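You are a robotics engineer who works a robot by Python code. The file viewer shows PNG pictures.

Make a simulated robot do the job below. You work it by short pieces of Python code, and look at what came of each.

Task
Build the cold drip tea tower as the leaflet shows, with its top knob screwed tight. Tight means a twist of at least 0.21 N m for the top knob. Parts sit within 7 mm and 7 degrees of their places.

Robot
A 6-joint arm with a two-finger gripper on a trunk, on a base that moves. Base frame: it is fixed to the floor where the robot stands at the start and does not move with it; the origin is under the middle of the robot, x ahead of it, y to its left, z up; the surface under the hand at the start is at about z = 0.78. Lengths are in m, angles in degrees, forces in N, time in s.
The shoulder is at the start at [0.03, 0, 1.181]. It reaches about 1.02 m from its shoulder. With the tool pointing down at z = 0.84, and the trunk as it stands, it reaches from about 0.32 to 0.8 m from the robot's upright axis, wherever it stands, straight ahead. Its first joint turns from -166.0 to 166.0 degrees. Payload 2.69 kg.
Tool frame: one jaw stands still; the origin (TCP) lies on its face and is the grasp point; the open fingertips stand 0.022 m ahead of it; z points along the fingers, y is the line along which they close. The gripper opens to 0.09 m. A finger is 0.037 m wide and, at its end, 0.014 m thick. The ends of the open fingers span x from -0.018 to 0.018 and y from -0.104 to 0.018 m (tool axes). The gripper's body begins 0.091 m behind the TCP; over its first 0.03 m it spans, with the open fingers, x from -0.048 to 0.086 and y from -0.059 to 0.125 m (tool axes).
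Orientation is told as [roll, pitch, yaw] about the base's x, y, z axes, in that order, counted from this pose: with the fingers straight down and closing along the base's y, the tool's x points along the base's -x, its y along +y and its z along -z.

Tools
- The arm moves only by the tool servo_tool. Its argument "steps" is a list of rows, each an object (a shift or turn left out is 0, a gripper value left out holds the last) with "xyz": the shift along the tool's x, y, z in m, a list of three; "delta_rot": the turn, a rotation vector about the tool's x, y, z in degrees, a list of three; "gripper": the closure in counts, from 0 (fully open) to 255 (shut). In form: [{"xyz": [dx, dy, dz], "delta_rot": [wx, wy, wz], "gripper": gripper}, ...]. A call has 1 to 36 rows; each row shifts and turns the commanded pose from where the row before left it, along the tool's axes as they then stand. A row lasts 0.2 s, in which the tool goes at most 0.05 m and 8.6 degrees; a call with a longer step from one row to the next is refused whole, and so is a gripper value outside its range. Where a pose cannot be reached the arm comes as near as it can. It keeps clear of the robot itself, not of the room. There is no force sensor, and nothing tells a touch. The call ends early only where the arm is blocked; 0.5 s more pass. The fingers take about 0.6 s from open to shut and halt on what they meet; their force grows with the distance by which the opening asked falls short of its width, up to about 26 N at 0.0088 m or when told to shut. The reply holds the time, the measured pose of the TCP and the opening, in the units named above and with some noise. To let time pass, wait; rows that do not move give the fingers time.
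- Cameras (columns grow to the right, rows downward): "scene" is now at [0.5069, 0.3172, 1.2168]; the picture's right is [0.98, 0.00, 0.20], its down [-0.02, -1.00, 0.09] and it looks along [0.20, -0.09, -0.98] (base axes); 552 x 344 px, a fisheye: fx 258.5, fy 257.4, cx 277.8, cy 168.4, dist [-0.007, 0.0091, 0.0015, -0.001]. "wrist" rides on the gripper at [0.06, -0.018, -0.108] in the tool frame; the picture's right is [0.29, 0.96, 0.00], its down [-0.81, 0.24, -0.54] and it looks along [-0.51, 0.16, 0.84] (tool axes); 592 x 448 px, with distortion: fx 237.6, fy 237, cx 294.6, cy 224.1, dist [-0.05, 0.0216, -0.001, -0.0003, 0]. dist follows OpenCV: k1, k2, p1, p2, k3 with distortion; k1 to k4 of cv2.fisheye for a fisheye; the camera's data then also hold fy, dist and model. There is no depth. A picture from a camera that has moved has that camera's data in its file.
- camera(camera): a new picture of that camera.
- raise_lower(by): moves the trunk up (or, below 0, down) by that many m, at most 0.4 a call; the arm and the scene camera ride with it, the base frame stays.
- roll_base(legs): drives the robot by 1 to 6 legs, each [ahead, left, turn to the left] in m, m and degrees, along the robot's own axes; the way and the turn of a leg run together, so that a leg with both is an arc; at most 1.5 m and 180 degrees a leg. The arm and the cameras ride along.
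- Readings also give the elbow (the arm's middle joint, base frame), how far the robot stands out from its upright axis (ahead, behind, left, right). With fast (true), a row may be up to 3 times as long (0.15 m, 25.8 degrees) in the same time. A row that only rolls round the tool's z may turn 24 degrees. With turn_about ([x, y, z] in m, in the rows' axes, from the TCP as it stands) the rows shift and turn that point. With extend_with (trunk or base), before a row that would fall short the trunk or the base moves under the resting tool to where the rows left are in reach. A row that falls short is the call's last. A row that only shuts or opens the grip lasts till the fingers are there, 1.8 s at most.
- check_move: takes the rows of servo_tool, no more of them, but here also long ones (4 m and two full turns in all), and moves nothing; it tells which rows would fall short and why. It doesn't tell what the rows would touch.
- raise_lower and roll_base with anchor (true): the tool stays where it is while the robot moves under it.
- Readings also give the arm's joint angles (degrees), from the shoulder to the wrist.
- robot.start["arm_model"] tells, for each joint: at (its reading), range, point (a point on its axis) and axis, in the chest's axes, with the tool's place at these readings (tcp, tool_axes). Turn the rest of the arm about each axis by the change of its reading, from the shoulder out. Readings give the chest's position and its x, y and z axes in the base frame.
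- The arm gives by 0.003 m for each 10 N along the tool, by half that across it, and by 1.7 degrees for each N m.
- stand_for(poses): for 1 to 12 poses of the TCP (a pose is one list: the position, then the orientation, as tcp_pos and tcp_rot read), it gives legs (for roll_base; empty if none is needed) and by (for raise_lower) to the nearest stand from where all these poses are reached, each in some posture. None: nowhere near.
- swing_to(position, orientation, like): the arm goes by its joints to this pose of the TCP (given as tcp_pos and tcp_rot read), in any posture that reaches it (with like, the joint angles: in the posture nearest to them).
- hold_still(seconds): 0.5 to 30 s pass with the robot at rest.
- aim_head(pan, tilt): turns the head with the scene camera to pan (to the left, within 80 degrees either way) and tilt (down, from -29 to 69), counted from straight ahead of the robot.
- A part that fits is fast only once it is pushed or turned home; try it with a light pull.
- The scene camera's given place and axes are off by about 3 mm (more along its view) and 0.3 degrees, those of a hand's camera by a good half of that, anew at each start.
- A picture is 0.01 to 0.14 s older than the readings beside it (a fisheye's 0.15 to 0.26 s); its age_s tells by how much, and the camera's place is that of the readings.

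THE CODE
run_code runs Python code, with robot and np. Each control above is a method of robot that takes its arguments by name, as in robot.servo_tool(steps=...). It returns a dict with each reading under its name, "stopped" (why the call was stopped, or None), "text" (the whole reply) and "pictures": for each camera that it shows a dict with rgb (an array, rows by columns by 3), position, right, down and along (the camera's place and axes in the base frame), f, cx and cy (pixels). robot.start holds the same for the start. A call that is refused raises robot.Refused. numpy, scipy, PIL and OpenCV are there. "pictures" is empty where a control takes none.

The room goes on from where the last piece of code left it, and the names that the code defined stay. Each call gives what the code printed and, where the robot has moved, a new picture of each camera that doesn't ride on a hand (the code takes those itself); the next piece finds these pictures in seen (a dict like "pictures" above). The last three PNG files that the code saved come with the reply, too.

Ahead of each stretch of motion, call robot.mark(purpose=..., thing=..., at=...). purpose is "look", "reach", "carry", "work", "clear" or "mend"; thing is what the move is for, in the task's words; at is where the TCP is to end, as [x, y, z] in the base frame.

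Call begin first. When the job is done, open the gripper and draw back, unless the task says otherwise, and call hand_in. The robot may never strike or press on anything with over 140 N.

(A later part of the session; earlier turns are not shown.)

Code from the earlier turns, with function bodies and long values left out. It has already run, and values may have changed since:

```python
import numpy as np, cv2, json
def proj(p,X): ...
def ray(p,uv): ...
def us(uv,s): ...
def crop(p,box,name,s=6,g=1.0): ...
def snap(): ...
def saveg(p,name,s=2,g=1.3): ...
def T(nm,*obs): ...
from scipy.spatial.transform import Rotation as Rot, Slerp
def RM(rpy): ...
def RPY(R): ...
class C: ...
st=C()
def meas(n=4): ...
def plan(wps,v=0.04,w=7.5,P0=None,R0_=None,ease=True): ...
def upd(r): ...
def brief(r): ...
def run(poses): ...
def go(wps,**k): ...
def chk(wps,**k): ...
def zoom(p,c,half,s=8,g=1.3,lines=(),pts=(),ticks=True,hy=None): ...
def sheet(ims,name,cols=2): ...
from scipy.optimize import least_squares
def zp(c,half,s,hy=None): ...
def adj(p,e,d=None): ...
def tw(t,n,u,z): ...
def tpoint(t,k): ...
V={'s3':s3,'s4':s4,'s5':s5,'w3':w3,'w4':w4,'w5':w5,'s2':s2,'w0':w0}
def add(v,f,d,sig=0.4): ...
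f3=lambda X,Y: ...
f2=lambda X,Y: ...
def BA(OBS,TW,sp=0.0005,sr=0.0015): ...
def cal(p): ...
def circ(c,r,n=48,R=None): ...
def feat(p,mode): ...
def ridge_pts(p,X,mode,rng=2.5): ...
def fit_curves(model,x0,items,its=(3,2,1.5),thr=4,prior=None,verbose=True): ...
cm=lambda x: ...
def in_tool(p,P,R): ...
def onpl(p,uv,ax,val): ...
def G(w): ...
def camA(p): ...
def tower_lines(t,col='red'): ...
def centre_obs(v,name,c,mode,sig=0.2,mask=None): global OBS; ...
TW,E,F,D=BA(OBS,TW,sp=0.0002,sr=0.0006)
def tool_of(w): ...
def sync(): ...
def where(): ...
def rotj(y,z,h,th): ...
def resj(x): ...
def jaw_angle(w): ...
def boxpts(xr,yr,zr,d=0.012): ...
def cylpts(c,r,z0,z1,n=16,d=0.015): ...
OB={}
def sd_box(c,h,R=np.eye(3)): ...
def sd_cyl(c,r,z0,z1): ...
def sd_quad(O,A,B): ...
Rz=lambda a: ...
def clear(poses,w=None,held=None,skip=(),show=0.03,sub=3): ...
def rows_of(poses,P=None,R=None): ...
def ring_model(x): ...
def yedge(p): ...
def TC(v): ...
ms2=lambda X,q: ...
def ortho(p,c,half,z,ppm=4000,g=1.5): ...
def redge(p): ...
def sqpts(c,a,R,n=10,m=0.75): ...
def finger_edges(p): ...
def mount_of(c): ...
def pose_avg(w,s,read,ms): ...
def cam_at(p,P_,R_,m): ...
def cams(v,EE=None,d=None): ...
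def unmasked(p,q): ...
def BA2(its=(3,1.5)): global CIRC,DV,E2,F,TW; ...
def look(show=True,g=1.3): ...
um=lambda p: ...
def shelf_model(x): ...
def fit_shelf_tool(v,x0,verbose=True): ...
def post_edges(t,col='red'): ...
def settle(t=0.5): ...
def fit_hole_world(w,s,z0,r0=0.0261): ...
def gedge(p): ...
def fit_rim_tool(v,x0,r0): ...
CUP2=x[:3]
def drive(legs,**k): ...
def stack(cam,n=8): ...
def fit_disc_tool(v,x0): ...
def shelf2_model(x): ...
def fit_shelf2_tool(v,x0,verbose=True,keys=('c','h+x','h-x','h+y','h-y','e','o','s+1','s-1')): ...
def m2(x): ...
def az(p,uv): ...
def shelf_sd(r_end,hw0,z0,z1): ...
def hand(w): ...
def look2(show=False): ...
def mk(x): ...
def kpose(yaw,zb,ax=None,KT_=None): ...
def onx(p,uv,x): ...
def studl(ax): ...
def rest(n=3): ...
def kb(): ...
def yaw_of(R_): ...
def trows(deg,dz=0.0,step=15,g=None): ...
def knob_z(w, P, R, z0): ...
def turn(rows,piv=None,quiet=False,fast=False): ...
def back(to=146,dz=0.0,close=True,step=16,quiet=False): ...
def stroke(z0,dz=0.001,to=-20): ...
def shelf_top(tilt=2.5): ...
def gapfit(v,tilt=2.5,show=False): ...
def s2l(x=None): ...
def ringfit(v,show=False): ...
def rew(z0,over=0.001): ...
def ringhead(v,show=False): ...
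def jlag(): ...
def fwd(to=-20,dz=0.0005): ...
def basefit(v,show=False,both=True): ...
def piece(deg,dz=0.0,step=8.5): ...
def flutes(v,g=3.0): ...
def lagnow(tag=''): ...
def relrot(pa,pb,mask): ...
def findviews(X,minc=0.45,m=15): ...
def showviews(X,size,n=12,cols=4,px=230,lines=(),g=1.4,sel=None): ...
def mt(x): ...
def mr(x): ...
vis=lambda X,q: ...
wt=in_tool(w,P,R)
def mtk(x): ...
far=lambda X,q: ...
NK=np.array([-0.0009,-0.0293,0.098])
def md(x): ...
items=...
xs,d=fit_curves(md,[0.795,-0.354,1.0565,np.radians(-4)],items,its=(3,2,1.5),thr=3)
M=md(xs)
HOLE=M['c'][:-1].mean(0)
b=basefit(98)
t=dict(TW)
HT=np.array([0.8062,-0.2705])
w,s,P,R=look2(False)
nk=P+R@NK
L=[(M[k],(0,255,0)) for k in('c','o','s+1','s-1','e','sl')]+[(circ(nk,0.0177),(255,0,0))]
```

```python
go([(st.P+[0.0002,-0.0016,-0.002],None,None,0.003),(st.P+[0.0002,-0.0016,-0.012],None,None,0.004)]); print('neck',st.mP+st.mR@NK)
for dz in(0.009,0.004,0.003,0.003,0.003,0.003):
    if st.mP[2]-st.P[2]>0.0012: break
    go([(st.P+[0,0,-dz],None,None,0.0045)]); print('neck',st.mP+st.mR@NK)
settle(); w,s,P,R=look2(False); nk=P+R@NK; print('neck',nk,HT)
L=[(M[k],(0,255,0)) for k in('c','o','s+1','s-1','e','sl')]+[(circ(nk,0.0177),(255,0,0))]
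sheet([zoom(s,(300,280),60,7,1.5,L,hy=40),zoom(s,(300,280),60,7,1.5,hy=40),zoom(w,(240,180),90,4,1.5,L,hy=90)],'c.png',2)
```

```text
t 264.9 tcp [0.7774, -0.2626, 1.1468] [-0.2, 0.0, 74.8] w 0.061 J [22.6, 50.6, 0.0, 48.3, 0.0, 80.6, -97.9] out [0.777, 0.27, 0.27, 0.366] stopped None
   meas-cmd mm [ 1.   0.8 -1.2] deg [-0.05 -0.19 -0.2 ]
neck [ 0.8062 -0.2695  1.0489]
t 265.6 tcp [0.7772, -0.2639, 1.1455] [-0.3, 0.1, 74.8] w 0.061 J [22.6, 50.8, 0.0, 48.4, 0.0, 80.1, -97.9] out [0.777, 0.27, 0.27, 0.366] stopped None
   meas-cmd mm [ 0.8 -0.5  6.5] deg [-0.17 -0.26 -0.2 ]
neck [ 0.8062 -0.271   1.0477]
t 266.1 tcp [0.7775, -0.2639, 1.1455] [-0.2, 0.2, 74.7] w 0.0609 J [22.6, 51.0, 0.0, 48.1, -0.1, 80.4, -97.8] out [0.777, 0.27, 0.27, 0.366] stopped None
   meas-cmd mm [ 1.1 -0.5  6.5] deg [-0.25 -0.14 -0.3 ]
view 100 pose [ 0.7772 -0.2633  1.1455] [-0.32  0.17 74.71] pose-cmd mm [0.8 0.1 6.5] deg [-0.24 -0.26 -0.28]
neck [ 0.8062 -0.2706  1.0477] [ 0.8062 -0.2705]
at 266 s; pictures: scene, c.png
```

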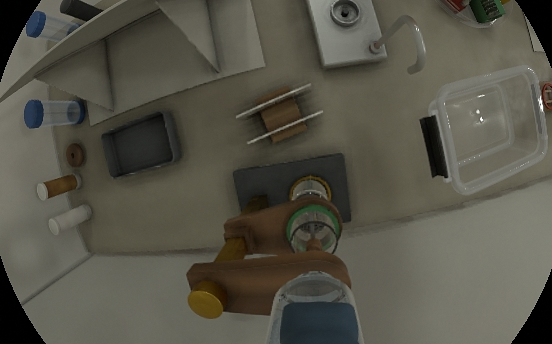

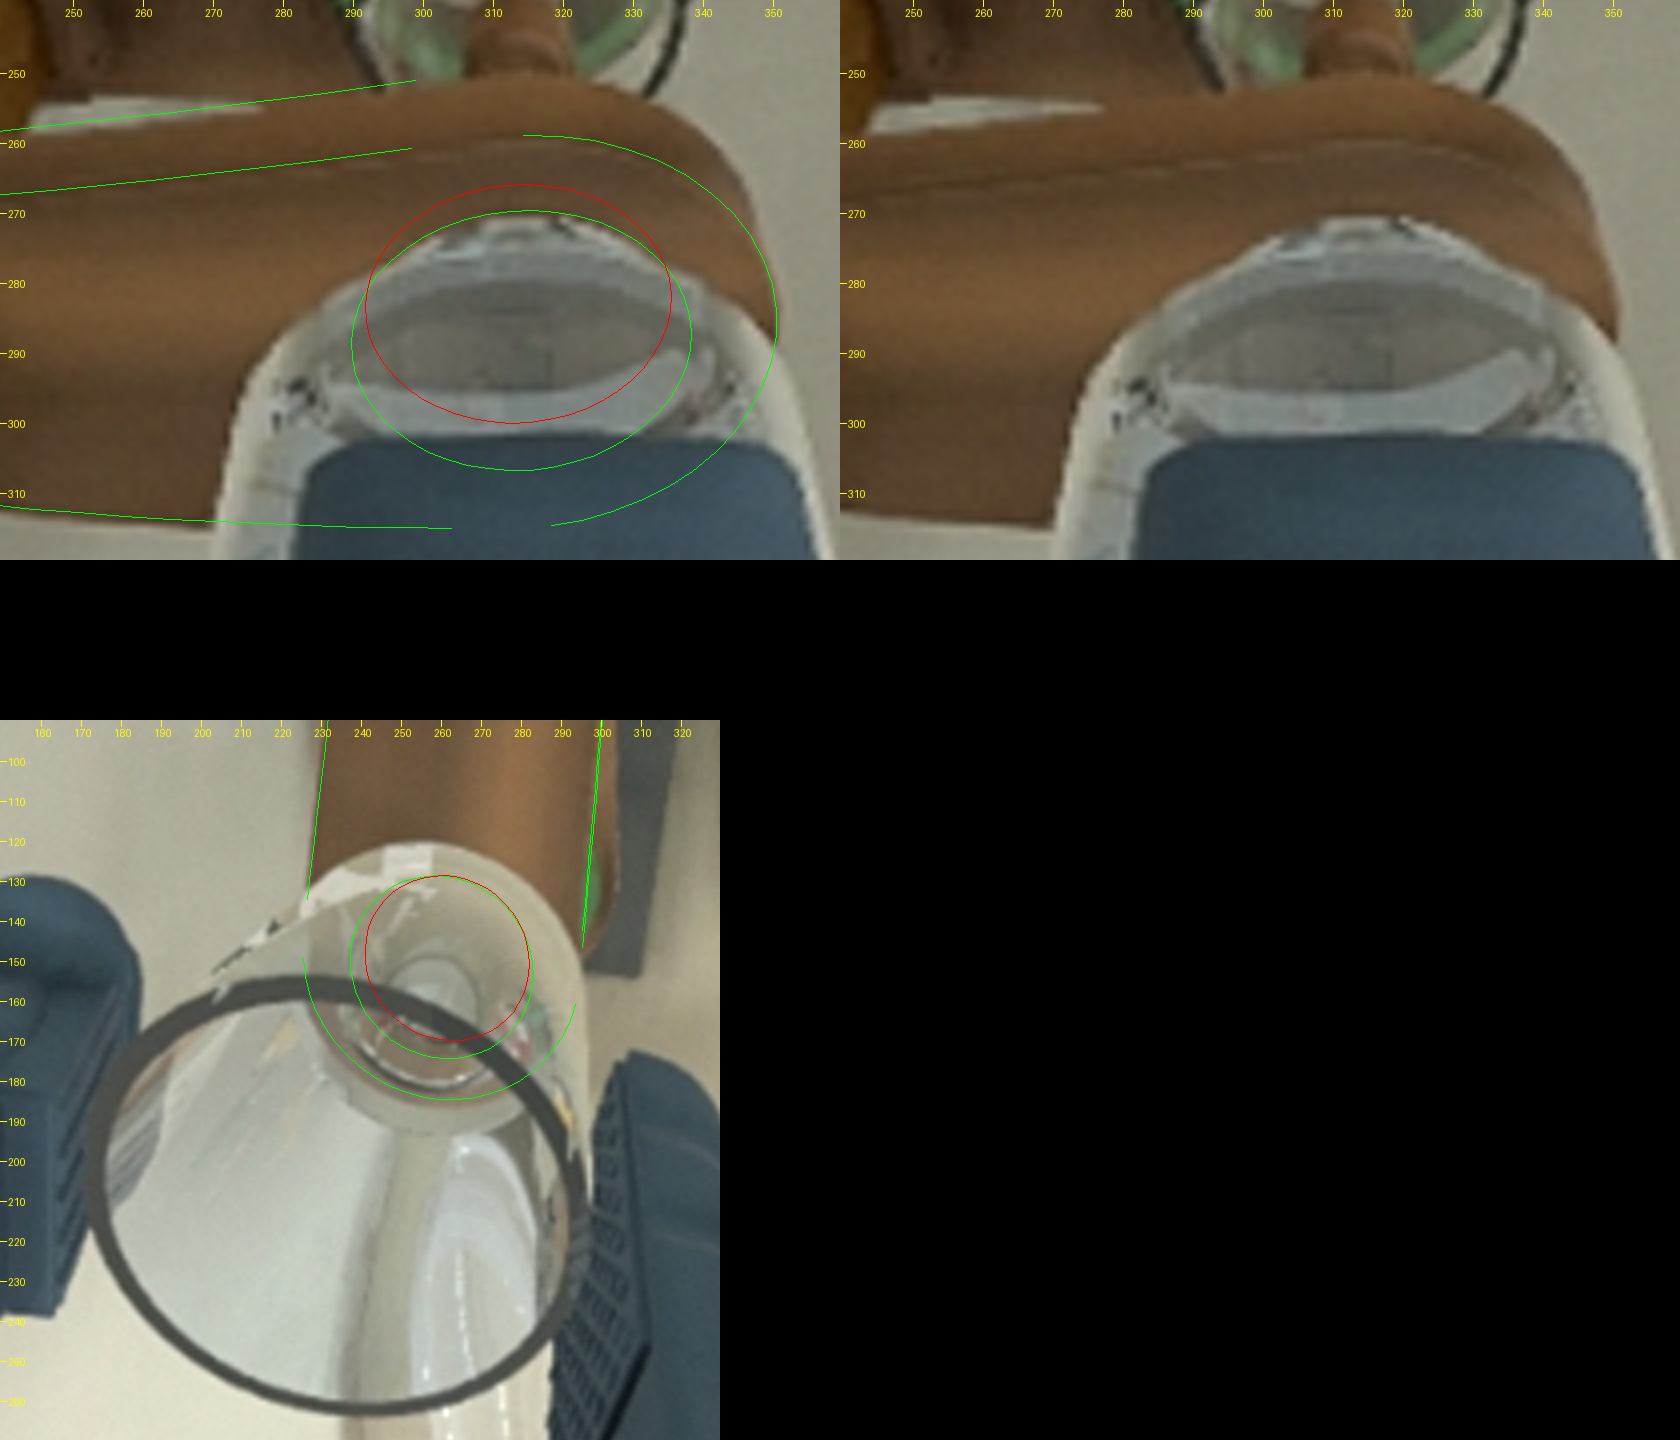

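```python
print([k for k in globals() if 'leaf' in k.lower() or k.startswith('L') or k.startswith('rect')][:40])
prof=[(0.0177,0.0),(0.0177,0.009),(0.022,0.016),(0.0297,0.03)]
L=[(circ([0.8378,0.2932,0.7815+h],r),c) for (r,h),c in zip(prof,[(0,255,255),(0,255,0),(255,255,0),(255,0,0)])]
ims=[]
for p in(cams(31)[0],cams(31)[1],cams(95)[1]):
    c=proj(p,[0.8378,0.2932,0.80])[0]; hf=22 if p is not None and np.linalg.norm(p['position']-[0.8378,0.2932,0.8])>0.4 else 44
    ims+=[zoom(p,c,hf,int(440/hf*0.7),'auto',L),zoom(p,c,hf,int(440/hf*0.7),'auto')]
sheet([ims[0],ims[2],ims[4],ims[1],ims[3],ims[5]],'c.png',3)
import os; print(sorted(os.listdir('.')))
```

```text
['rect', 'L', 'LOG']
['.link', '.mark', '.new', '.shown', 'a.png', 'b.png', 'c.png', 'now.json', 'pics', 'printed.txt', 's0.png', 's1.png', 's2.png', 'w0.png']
at 266 s; pictures: c.png
```

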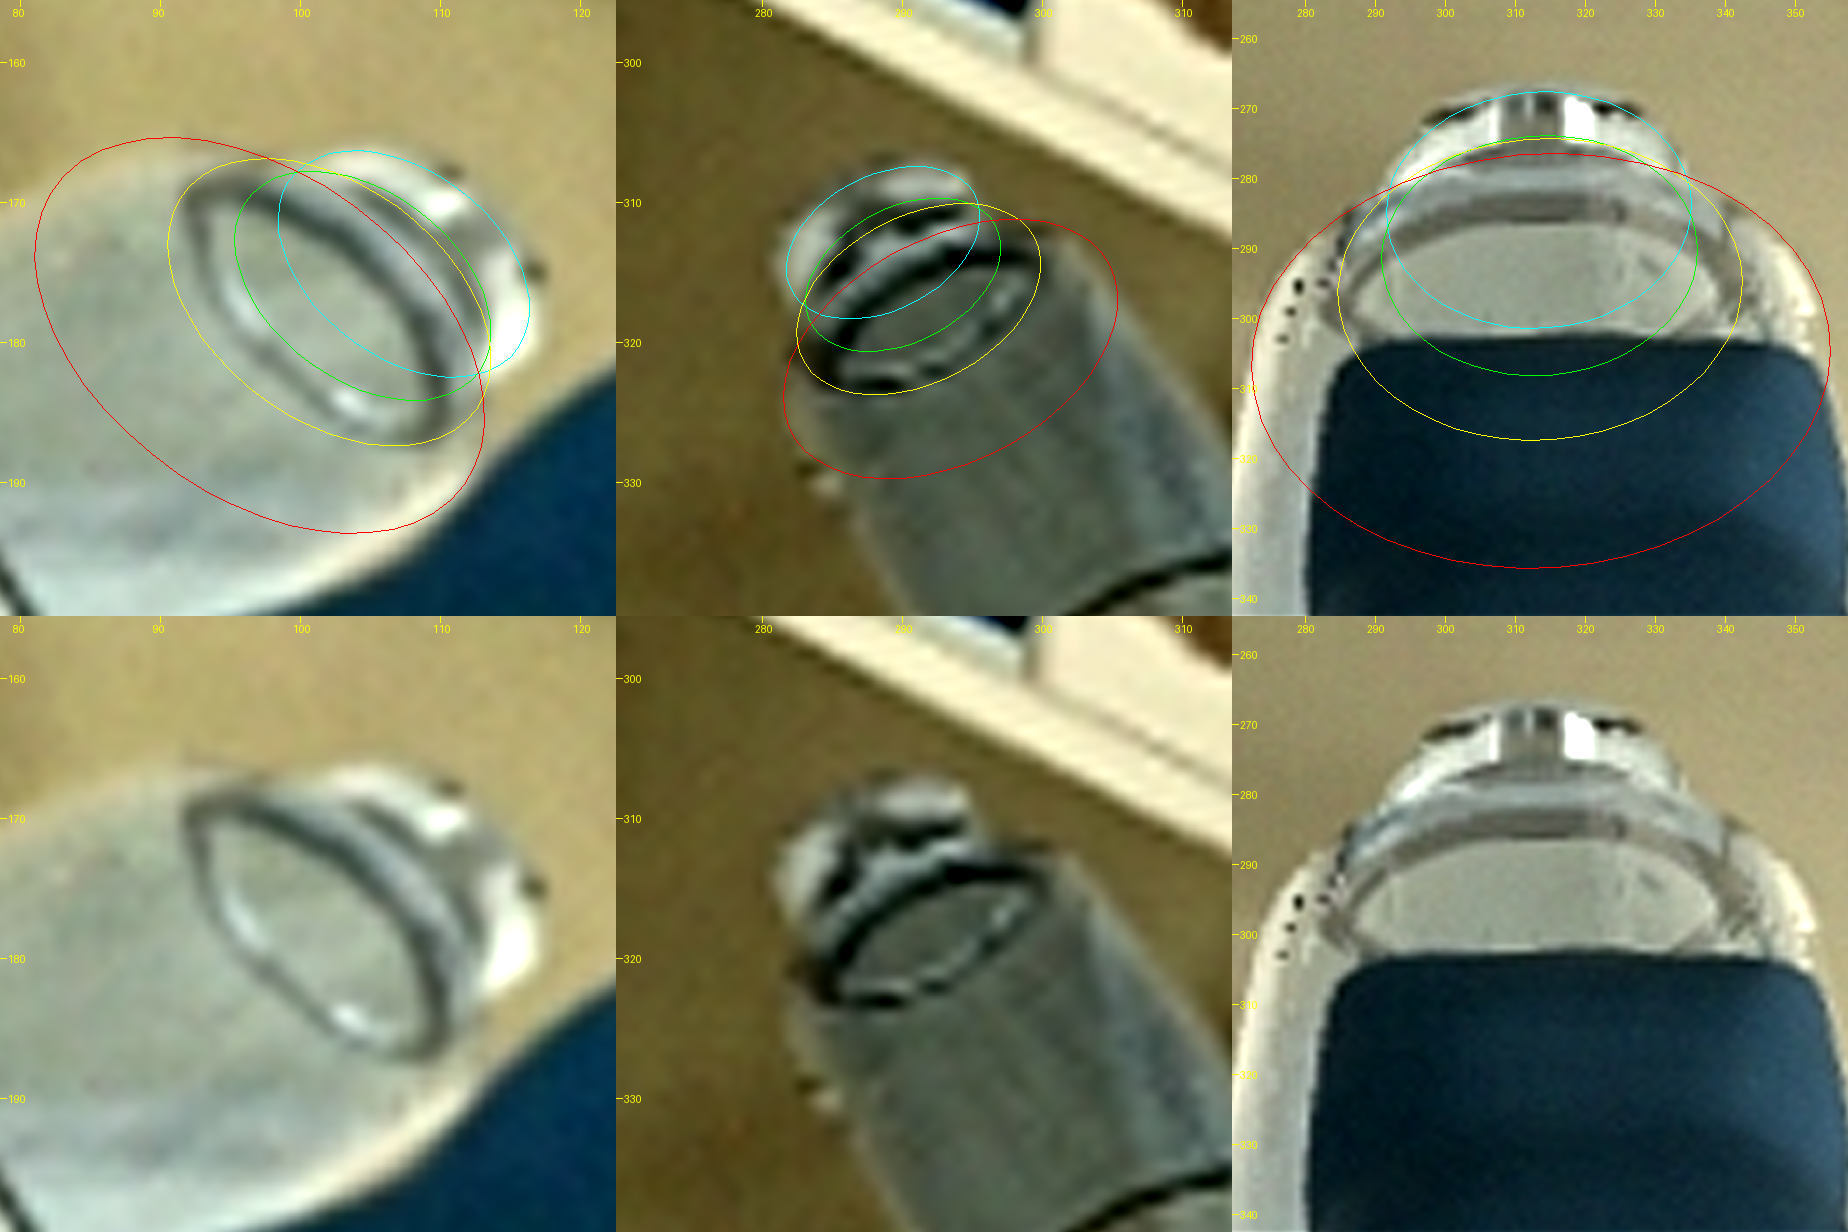

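```python
c=findviews(np.array([0.86,0.67,0.92]))[:6]; print([(round(a[0],2),a[1],a[2],np.round(a[3]),round(a[4])) for a in c])
ims=[]
for dist,v,nm,q,el in c[:4]:
    p=cams(v)[0 if nm=='w' else 1]; ims.append(zoom(p,q,150,3,1.2,hy=120))
sheet(ims,'c.png',2)
```

```text
[(np.float64(0.37), 31, 's', array([347., 166.]), 53), (np.float64(0.45), 31, 'w', array([274., 270.]), 46), (np.float64(0.45), 94, 'w', array([103., 404.]), 17), (np.float64(0.61), 38, 'w', array([513., 268.]), 32), (np.float64(1.01), 45, 's', array([527., 199.]), 13), (np.float64(1.01), 44, 's', array([522., 198.]), 14)]
at 266 s; pictures: c.png
```

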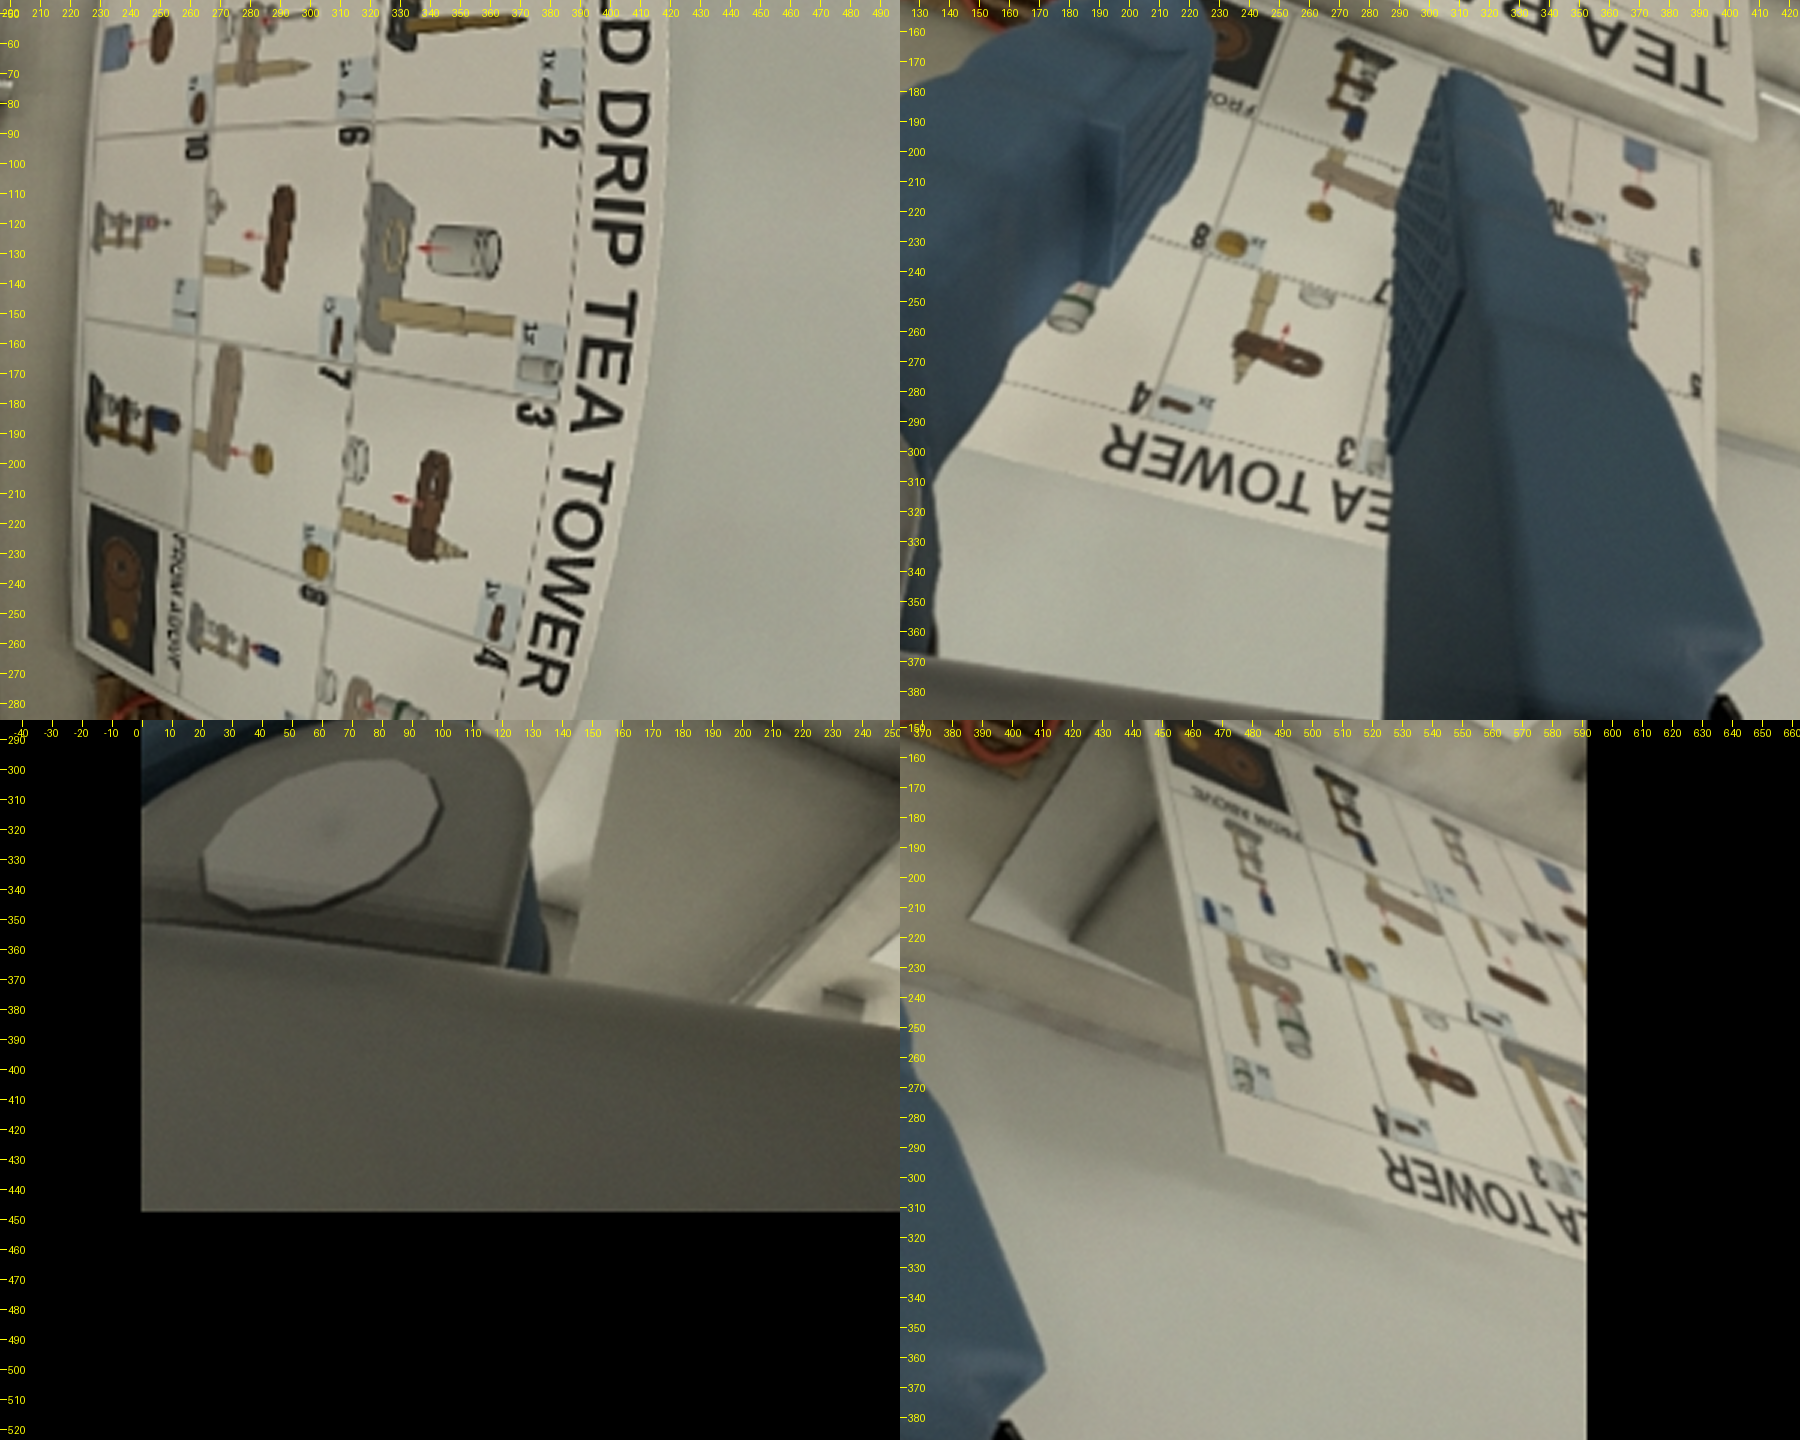

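```python
robot.mark(purpose='clear',thing='tank',at=[0.77,-0.26,1.215])
go([(st.P+[0,0,0.0062],None,None,0.004),(None,None,G(0.074))])
go([(st.P+st.R[:,1]*0.004+[0,0,0.002],None,None,0.004)]); settle()
w,s,P,R=look2(False)
def mtw(x):
    b=np.array([x[0],x[1],1.0477]); ax=np.array([x[2],x[3],1]); Rr=Rot.from_rotvec([-x[3],x[2],0]).as_matrix()
    return {'ro':circ(b+ax*x[4],0.0297,72,Rr),'ri':circ(b+ax*x[4],0.0269,72,Rr),'sh':circ(b+ax*0.033,0.0297,72,Rr)}
xw,d=fit_curves(mtw,[0.8062,-0.2706,0,0,0.1106],[(w,'ro','edge',lambda X,q:(q[:,0]<283)),(w,'ri','edge'),(w,'sh','edge',lambda X,q:(q[:,1]<150)&(q[:,0]>232))],its=(3,2,1.5),thr=3,prior=lambda x:np.array([(x[0]-0.8064)*2000,(x[1]+0.2705)*2000]))
print('tilt',np.degrees(xw[2:4]))
Mw=mtw(xw); L=[(Mw[k],(255,0,0)) for k in Mw]
sheet([zoom(w,(235,190),90,5,1.4,L),zoom(s,(310,280),64,7,1.5,L)],'c.png',2)
```

```text
t 267.0 tcp [0.7772, -0.2629, 1.1449] [-0.2, 0.0, 74.9] w 0.0741 J [22.6, 50.9, 0.0, 48.1, -0.1, 80.7, -97.8] out [0.789, 0.27, 0.27, 0.366] stopped None
   meas-cmd mm [ 0.8  0.5 -0.3] deg [-0.05 -0.19 -0.1 ]
t 267.9 tcp [0.7719, -0.263, 1.1472] [-0.2, -0.1, 74.9] w 0.0741 J [22.7, 49.9, 0.0, 49.7, 0.0, 80.1, -97.9] out [0.785, 0.27, 0.27, 0.366] stopped None
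   meas-cmd mm [-0.7 -0.6 -0. ] deg [ 0.04 -0.22 -0.1 ]
t 268.4 tcp [0.7716, -0.2626, 1.147] [-0.2, 0.0, 74.9] w 0.0741 J [22.7, 49.8, 0.0, 49.9, 0.0, 80.0, -97.9] out [0.785, 0.27, 0.27, 0.365] stopped None
   meas-cmd mm [-1.  -0.2 -0.2] deg [-0.05 -0.19 -0.1 ]
view 101 pose [ 0.7723 -0.2625  1.1474] [-0.11  0.06 74.85] pose-cmd mm [-0.2 -0.1  0.2] deg [-0.09 -0.09 -0.15]
fit [ 0.8046 -0.2736  0.0139  0.0237  0.1108] med|r| 0.48 n [11, 11, 19]
tilt [0.7975 1.3588]
at 268 s; pictures: scene, c.png
```

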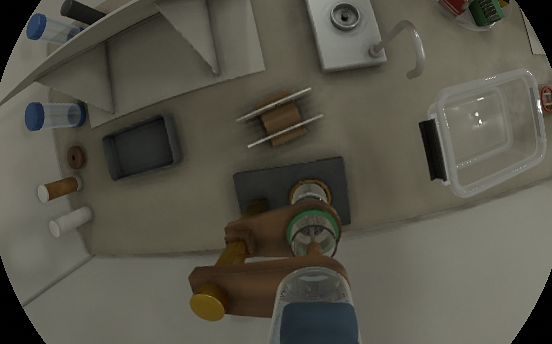

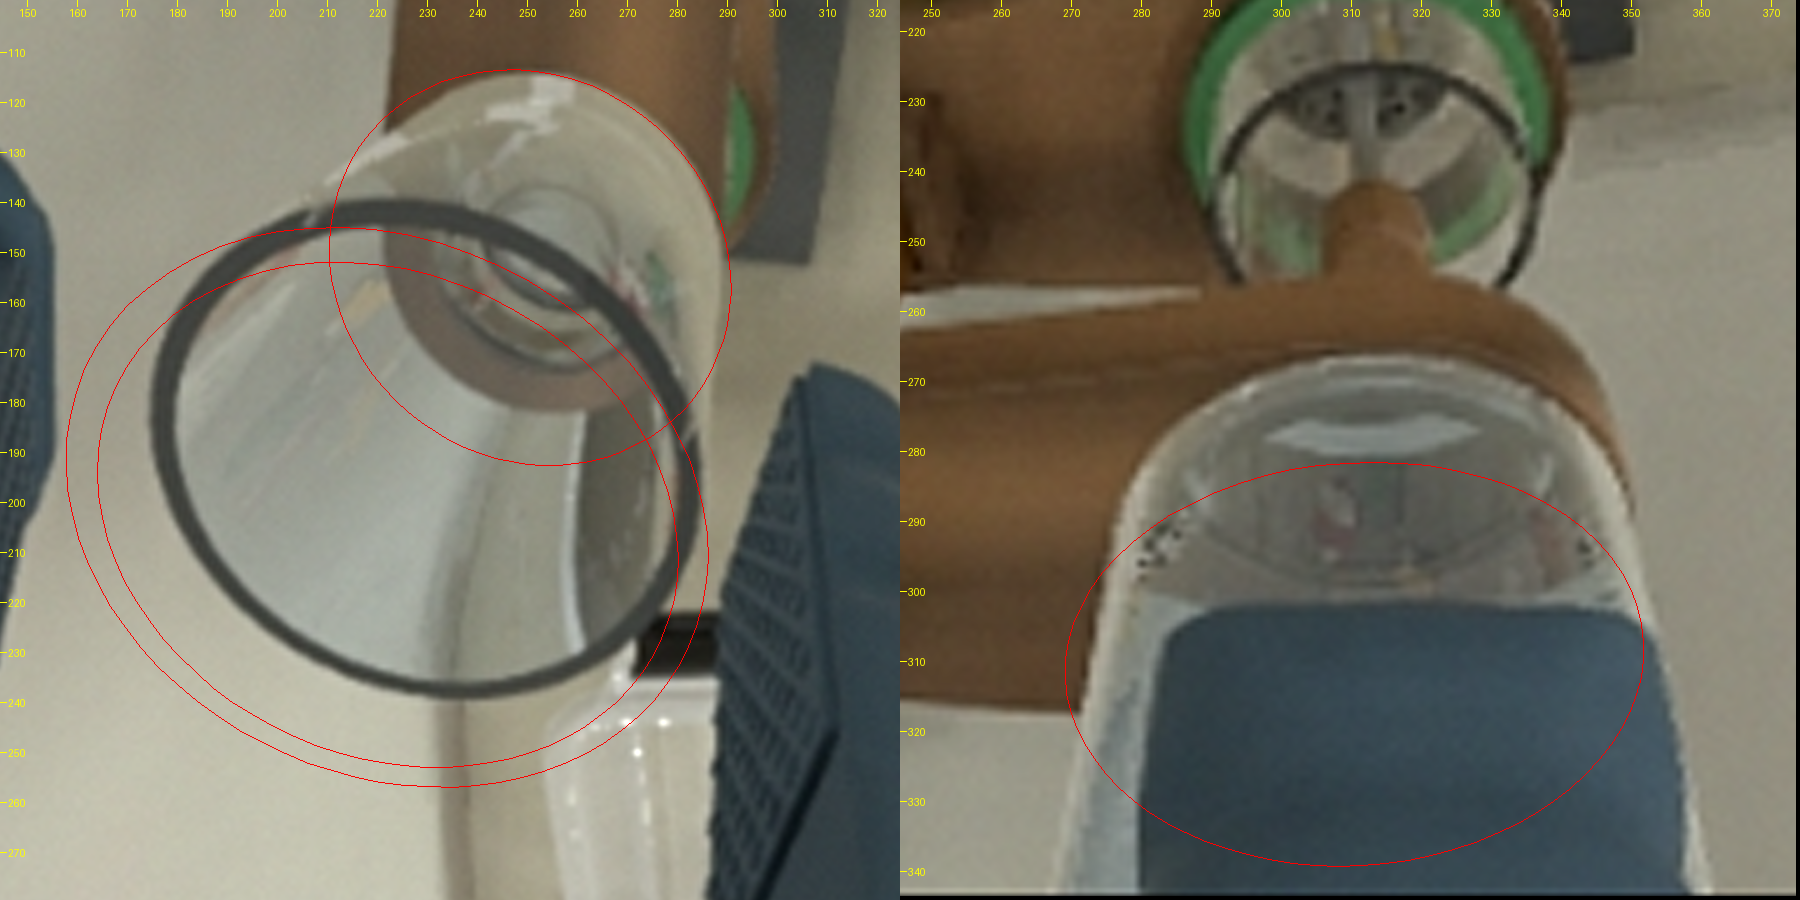

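```python
def mtw(x):
    b=np.array([x[0],x[1],x[4]]); ax=np.array([x[2],x[3],1]); Rr=Rot.from_rotvec([-x[3],x[2],0]).as_matrix()
    return {'ro':circ(b+ax*0.1106,0.0297,72,Rr),'ri':circ(b+ax*0.1106,0.0269,72,Rr),'sh':circ(b+ax*x[5],0.0297,72,Rr)}
def mr2(x): return {'rim':circ(x[:3],0.0283,72)}
x0,_=fit_curves(mr2,[0.806,-0.2706,1.146],[(w,'rim','dark')],its=(9,6,4,3))
xw,d=fit_curves(mtw,[x0[0],x0[1],0,0,x0[2]-0.1106,0.033],[(w,'ro','edge',lambda X,q:(q[:,0]<283)),(w,'ri','edge'),(w,'sh','cedge',lambda X,q:(q[:,1]<150)&(q[:,0]>232)),(s,'sh','cedge',lambda X,q:(q[:,1]<285))],its=(3,2,1.5),thr=3)
print('tilt',np.degrees(xw[2:4]),'rim',mtw(xw)['ro'][:-1].mean(0),'shoulder',mtw(xw)['sh'][:-1].mean(0))
Mw=mtw(xw); L=[(Mw[k],(255,0,0)) for k in Mw]+[(M[k],(0,255,0)) for k in('o','s+1','s-1')]
sheet([zoom(w,(235,190),90,5,1.4,L),zoom(s,(310,280),64,7,1.5,L)],'c.png',2)
```

```text
fit [ 0.8066 -0.2704  1.1415] med|r| 0.19 n [66]
fit [ 0.8066 -0.27    0.0067  0.0094  1.0287  0.031 ] med|r| 0.11 n [67, 73, 22, 20]
tilt [0.3829 0.5408] rim [ 0.8073 -0.2689  1.1393] shoulder [ 0.8068 -0.2697  1.0596]
at 268 s; pictures: c.png
```

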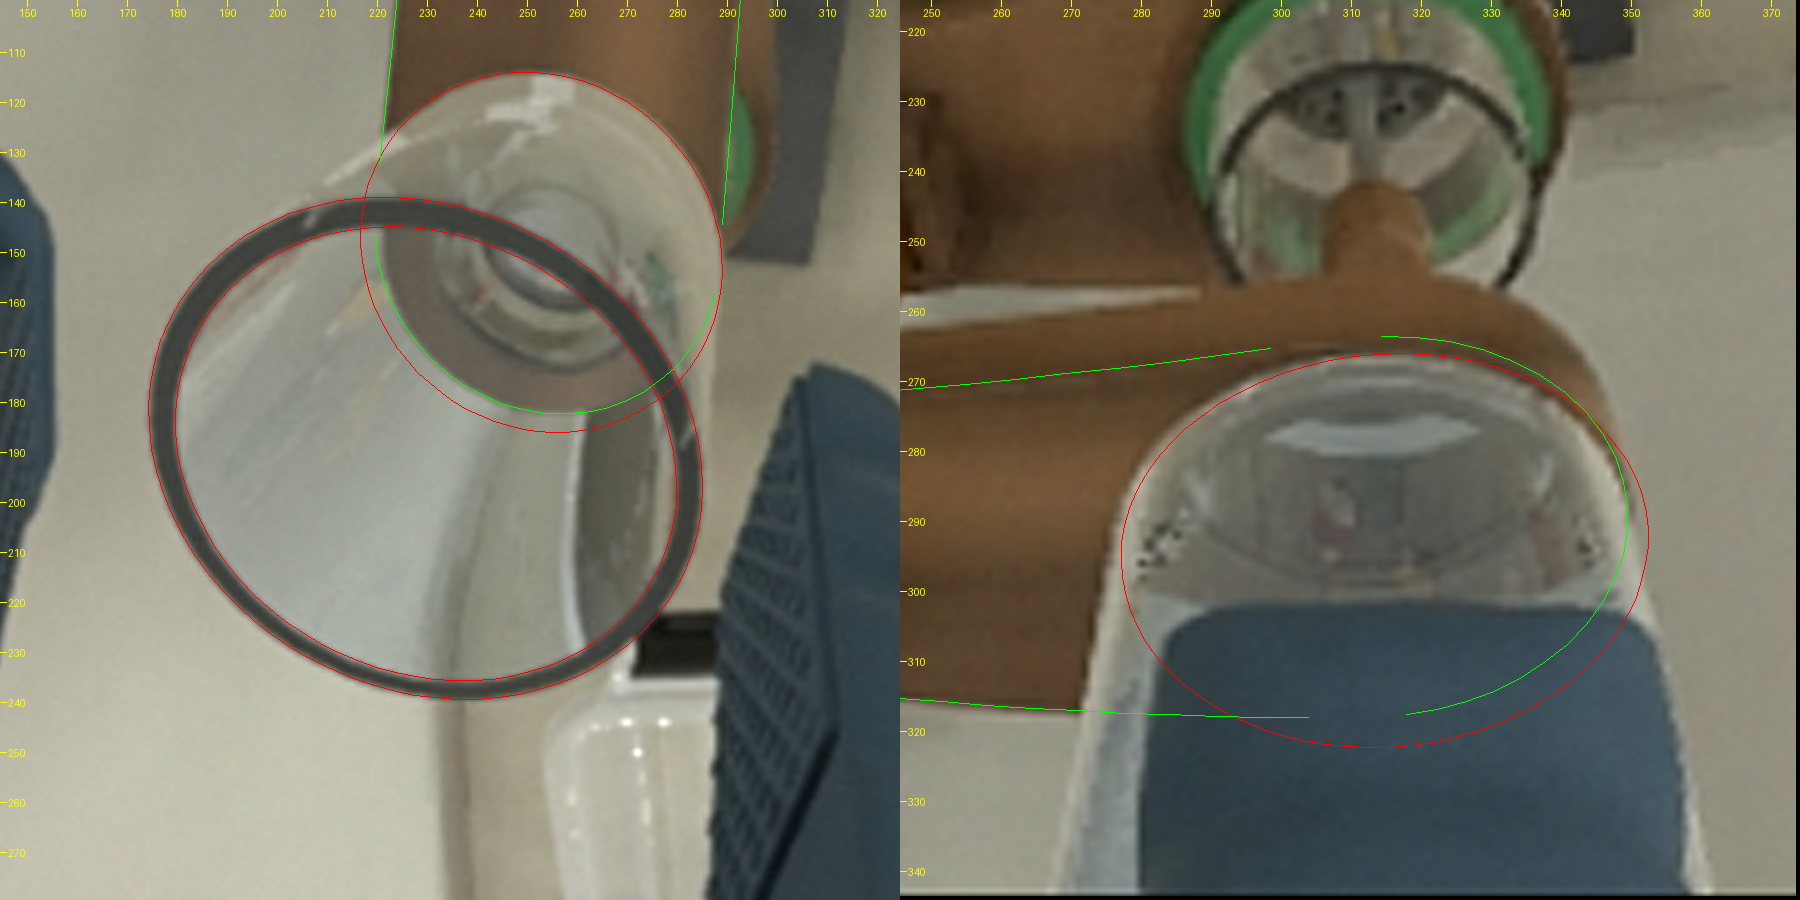

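```python
TKT=np.array([0.8069,-0.2696,1.140])
OB['tank']=sd_cyl(TKT[:2],0.030,1.03,1.141)
Lc=np.array([0.5954,-0.7835,0.79])
showviews(Lc,0.055,n=12,px=230,g=1.7)
os.replace('c.png','a.png')
ims=[zoom(V['w%d'%v],c,75,4,2.0) for v,c in((58,(260,225)),(49,(215,200)),(61,(195,200)),(97,(150,185)),(94,(115,180)))]
sheet(ims,'b.png',3)
```

```text
16 s 0.188 [40. 15.] 50
18 s 0.195 [48. 21.] 52
16 w 0.255 [542. 155.] 42
18 w 0.261 [529. 153.] 44
15 s 0.394 [ 65. 235.] 54
91 s 0.545 [111.  29.] 43
92 s 0.546 [110.  30.] 43
84 s 0.547 [114.  25.] 43
76 s 0.547 [111.  28.] 43
75 s 0.547 [111.  29.] 43
85 s 0.547 [113.  27.] 43
93 s 0.547 [110.  31.] 42
at 268 s; pictures: a.png, b.png
```

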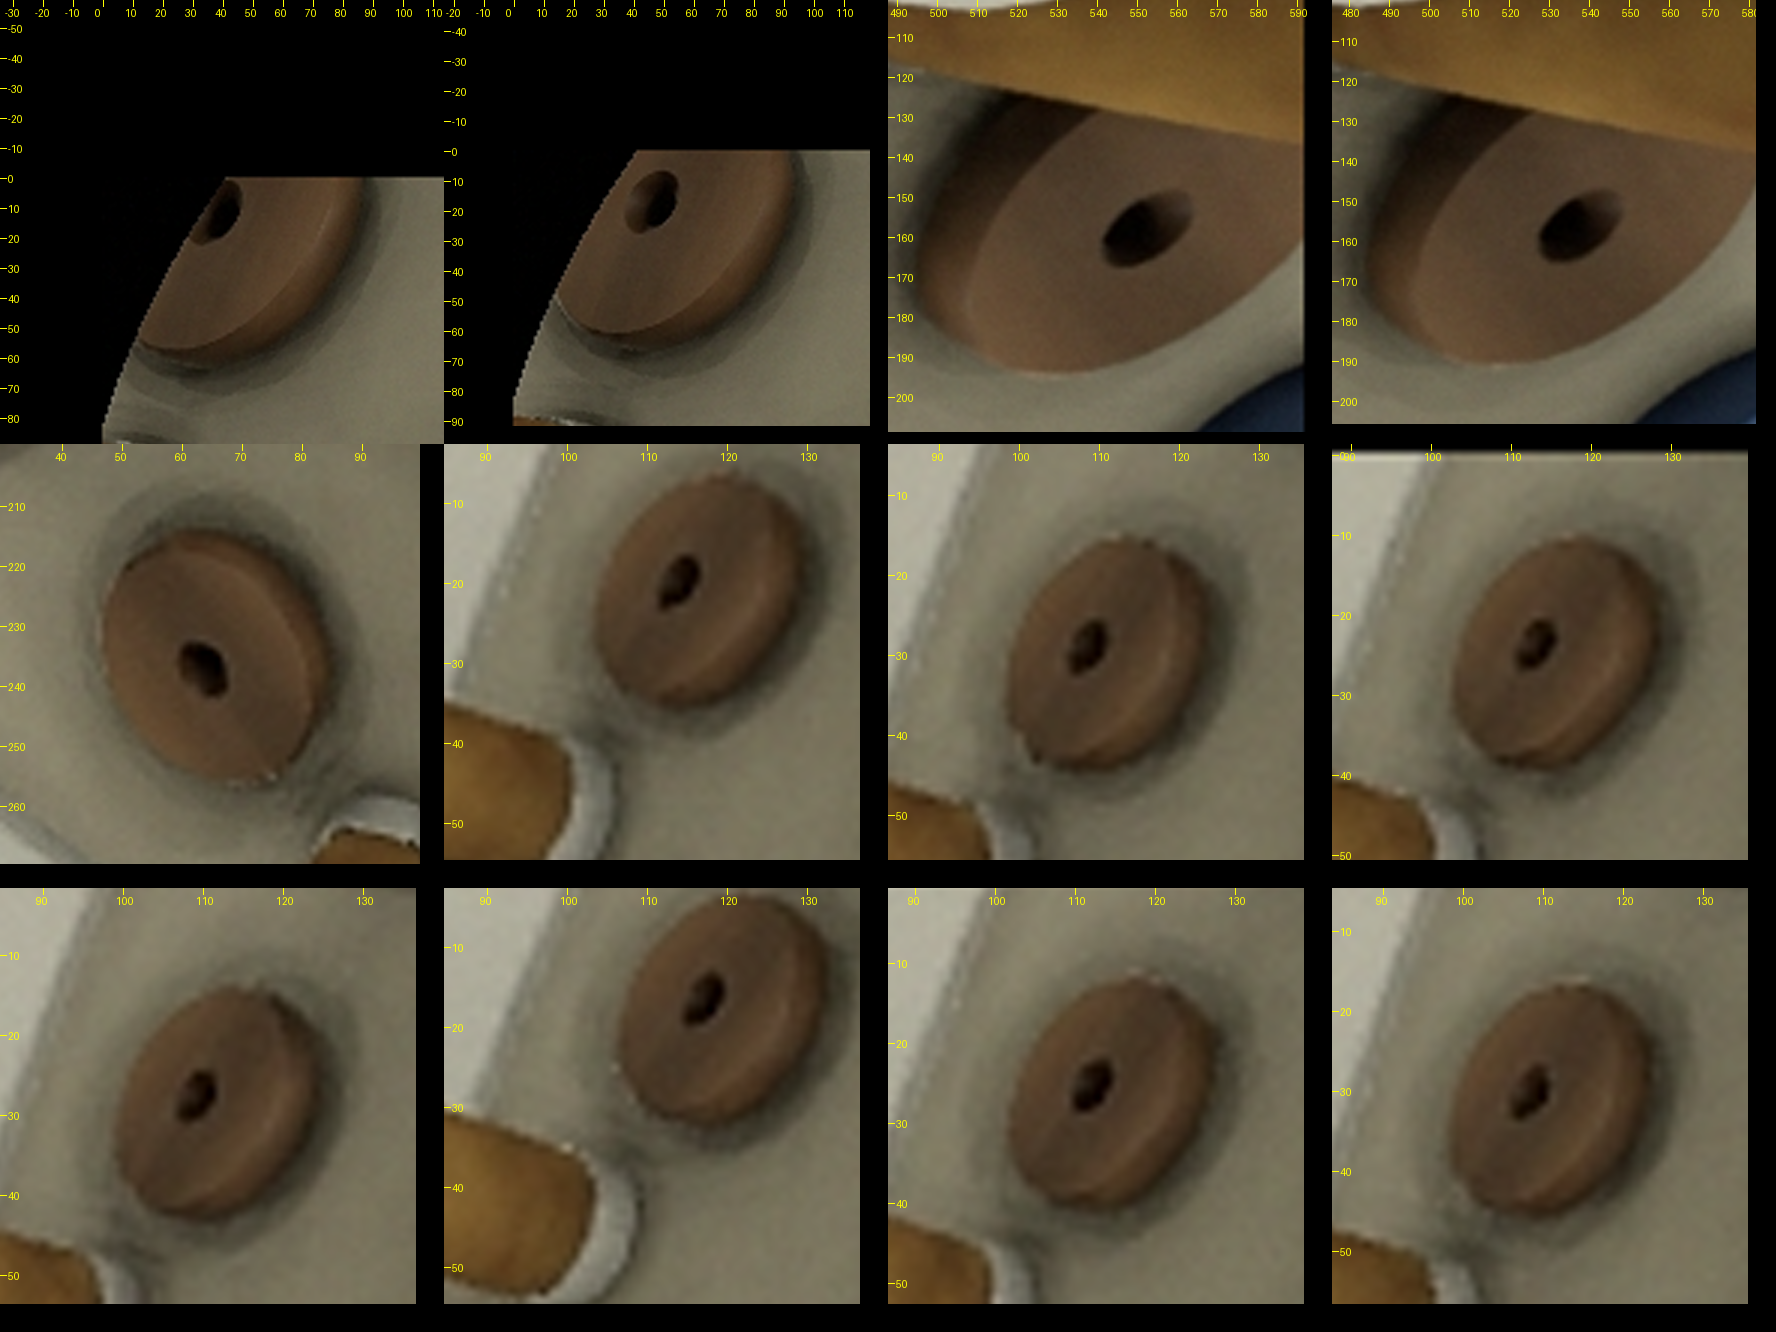

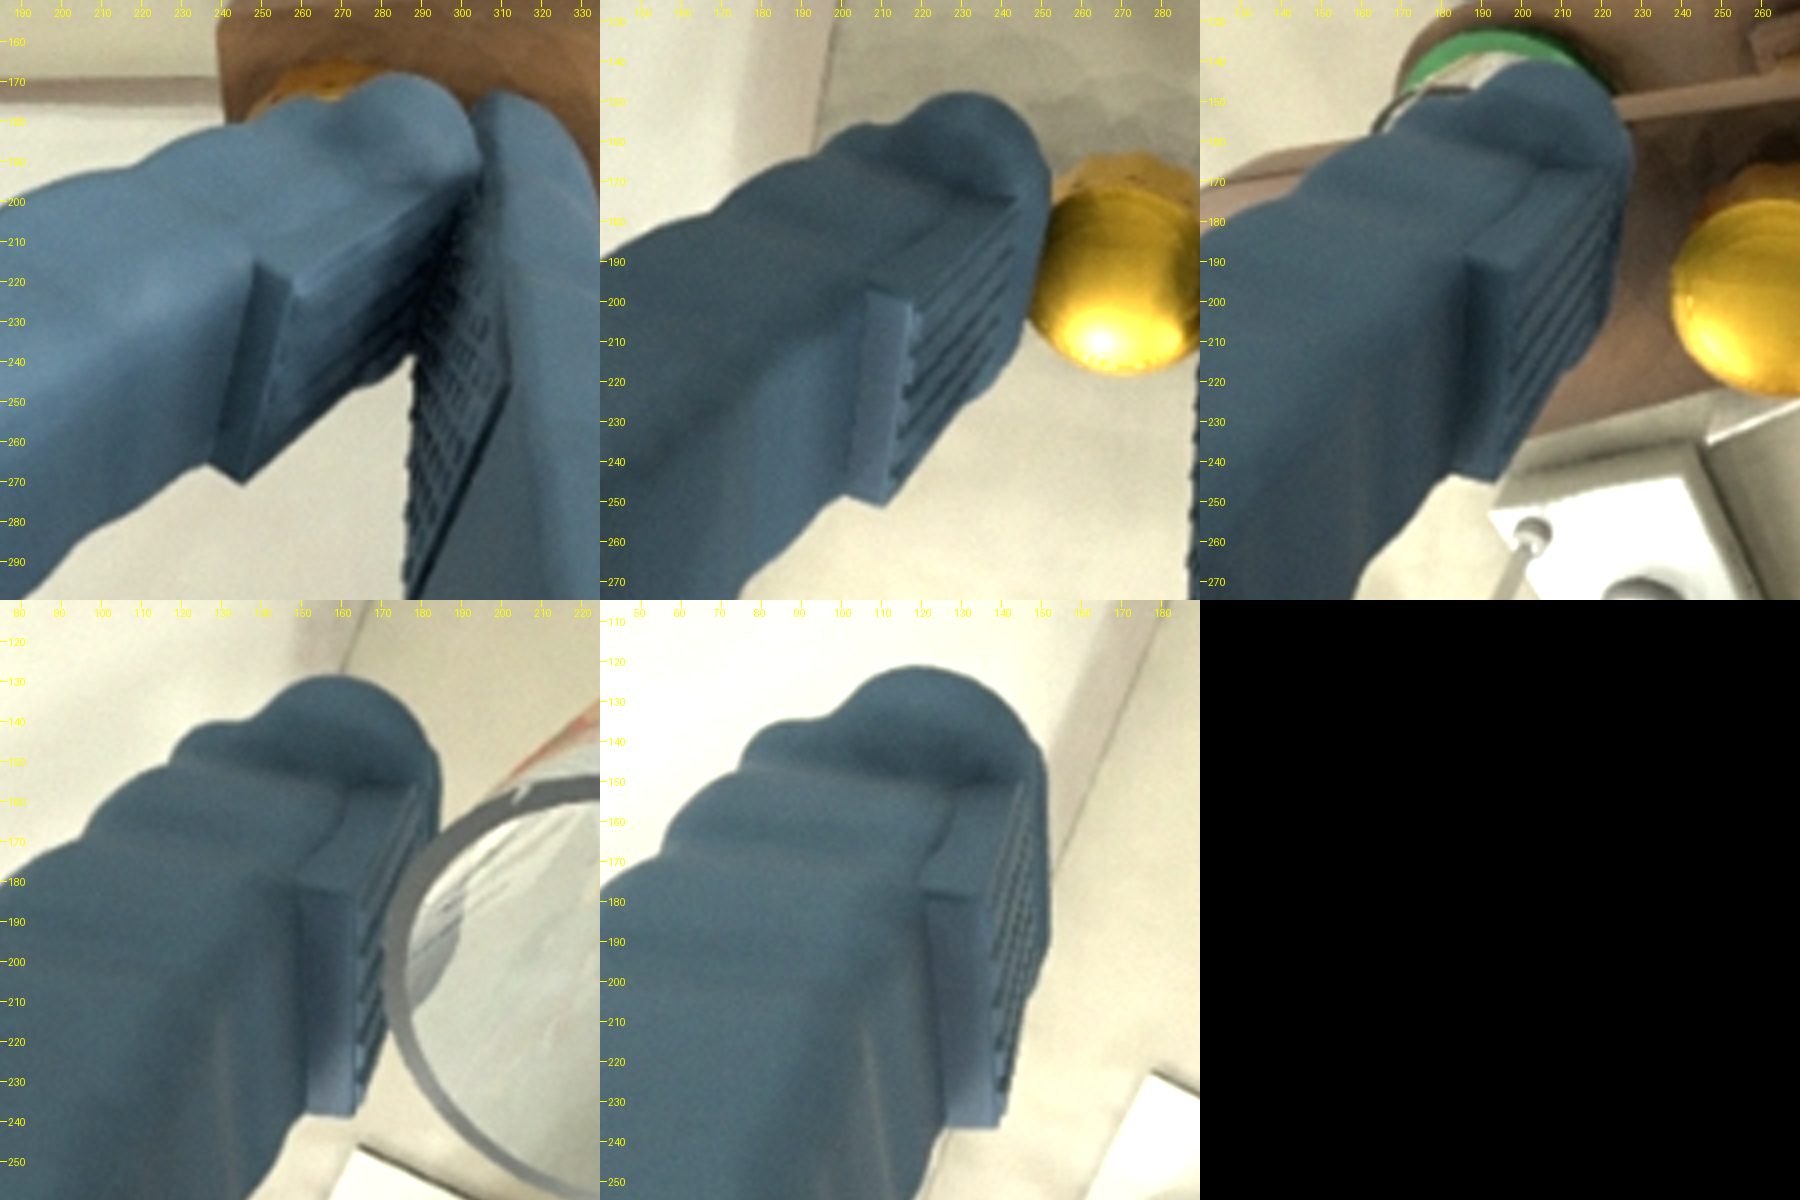

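```python
vs=[58,49,61,97,94]; ws=[0,0.0263,0.0395,0.061,0.0757]
obs={'rootN':[(258,222),(217.5,200),(196,192),(163.5,182.5),(135,178.5)],'rootF':[(245,271),(211,251.5),(193,245.5),(163,239),(139,236.5)],
     'endN':[(297,196.5),(244,174.5),(220,166),(178.5,156),(145,150)]}
sil=[[(266,172.5),(275,168.8),(285,167.5),(295,171),(301,179)],[(216,154),(222,149.5),(231,147.3),(241,150),(249,159)],[(190,146.5),(197,141.5),(206,139.8),(216,143),(224,151.5)],[(140,138),(148,131),(158,128.3),(170,131),(179,140)],[(98,133),(107,124),(119,121),(133,124),(144,133)]]
def rj(p,h,th):
    c,s_=np.cos(th),np.sin(th); dy,dz=p[1]-h[0],p[2]-h[1]; return np.array([p[0],h[0]+c*dy+s_*dz,h[1]-s_*dy+c*dz])
def res(x):
    h=x[:2]; th=np.r_[x[2],0,x[3:6]]; root=x[6:9]; end=np.r_[x[6],x[9:11]]; c=x[11:14]; rho=x[14]; r=[]
    for i in range(5):
        r+=list(proj(wt,rj(root,h,th[i]))[0]-obs['rootN'][i]); r+=list(proj(wt,rj(root*[-1,1,1],h,th[i]))[0]-obs['rootF'][i]); r+=list(proj(wt,rj(end,h,th[i]))[0]-obs['endN'][i])
        C=rj(c,h,th[i])-wt['position']
        for q in sil[i]:
            d=ray(wt,q); r.append((np.linalg.norm(np.cross(C,d))-rho)/np.linalg.norm(C)*237)
    return np.array(r)
S=least_squares(res,[-0.045,-0.084,0.27,-0.13,-0.33,-0.5,0.014,-0.033,-0.027,-0.0295,0.002,0.013,-0.037,0.012,0.01],x_scale=0.001)
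x=S.x; J=S.jac; sd=np.sqrt(np.diag(np.linalg.inv(J.T@J)))*np.std(S.fun)
print(np.round(x,4),'rms',np.std(S.fun)); print(np.round(sd,4))
th=np.r_[x[2],0,x[3:6]]
for i in range(5): print(ws[i],'ang',round(np.degrees(th[i]),1),'root',rj(x[6:9],x[:2],th[i])[1:],'end',rj(np.r_[x[6],x[9:11]],x[:2],th[i])[1:],'sphere',rj(x[11:14],x[:2],th[i]),'rho',round(x[14],4))
```

```text
[-0.0483 -0.083   0.3134 -0.1444 -0.3683 -0.5312  0.0133 -0.0345 -0.0274
 -0.0295  0.0032  0.0135 -0.0369  0.0057  0.0099] rms 0.7339379610664919
[0.0005 0.0012 0.0064 0.0039 0.0069 0.0093 0.0001 0.0001 0.0002 0.0002
 0.0005 0.0011 0.0004 0.0024 0.0004]
0 ang 18.0 root [-0.018  -0.0344] end [-0.0038 -0.0068] sphere [ 0.0135 -0.0101 -0.0021] rho 0.0099
0.0263 ang 0.0 root [-0.0345 -0.0274] end [-0.0295  0.0032] sphere [ 0.0135 -0.0369  0.0057] rho 0.0099
0.0395 ang -8.3 root [-0.0426 -0.026 ] end [-0.0421  0.005 ] sphere [ 0.0135 -0.0498  0.0064] rho 0.0099
0.061 ang -21.1 root [-0.0554 -0.0261] end [-0.0618  0.0042] sphere [ 0.0135 -0.0696  0.0038] rho 0.0099
0.0757 ang -30.4 root [-0.0646 -0.028 ] end [-0.0758  0.0009] sphere [ 0.0135 -0.0835 -0.0008] rho 0.0099
at 268 s; pictures: none, as the robot has not moved
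```

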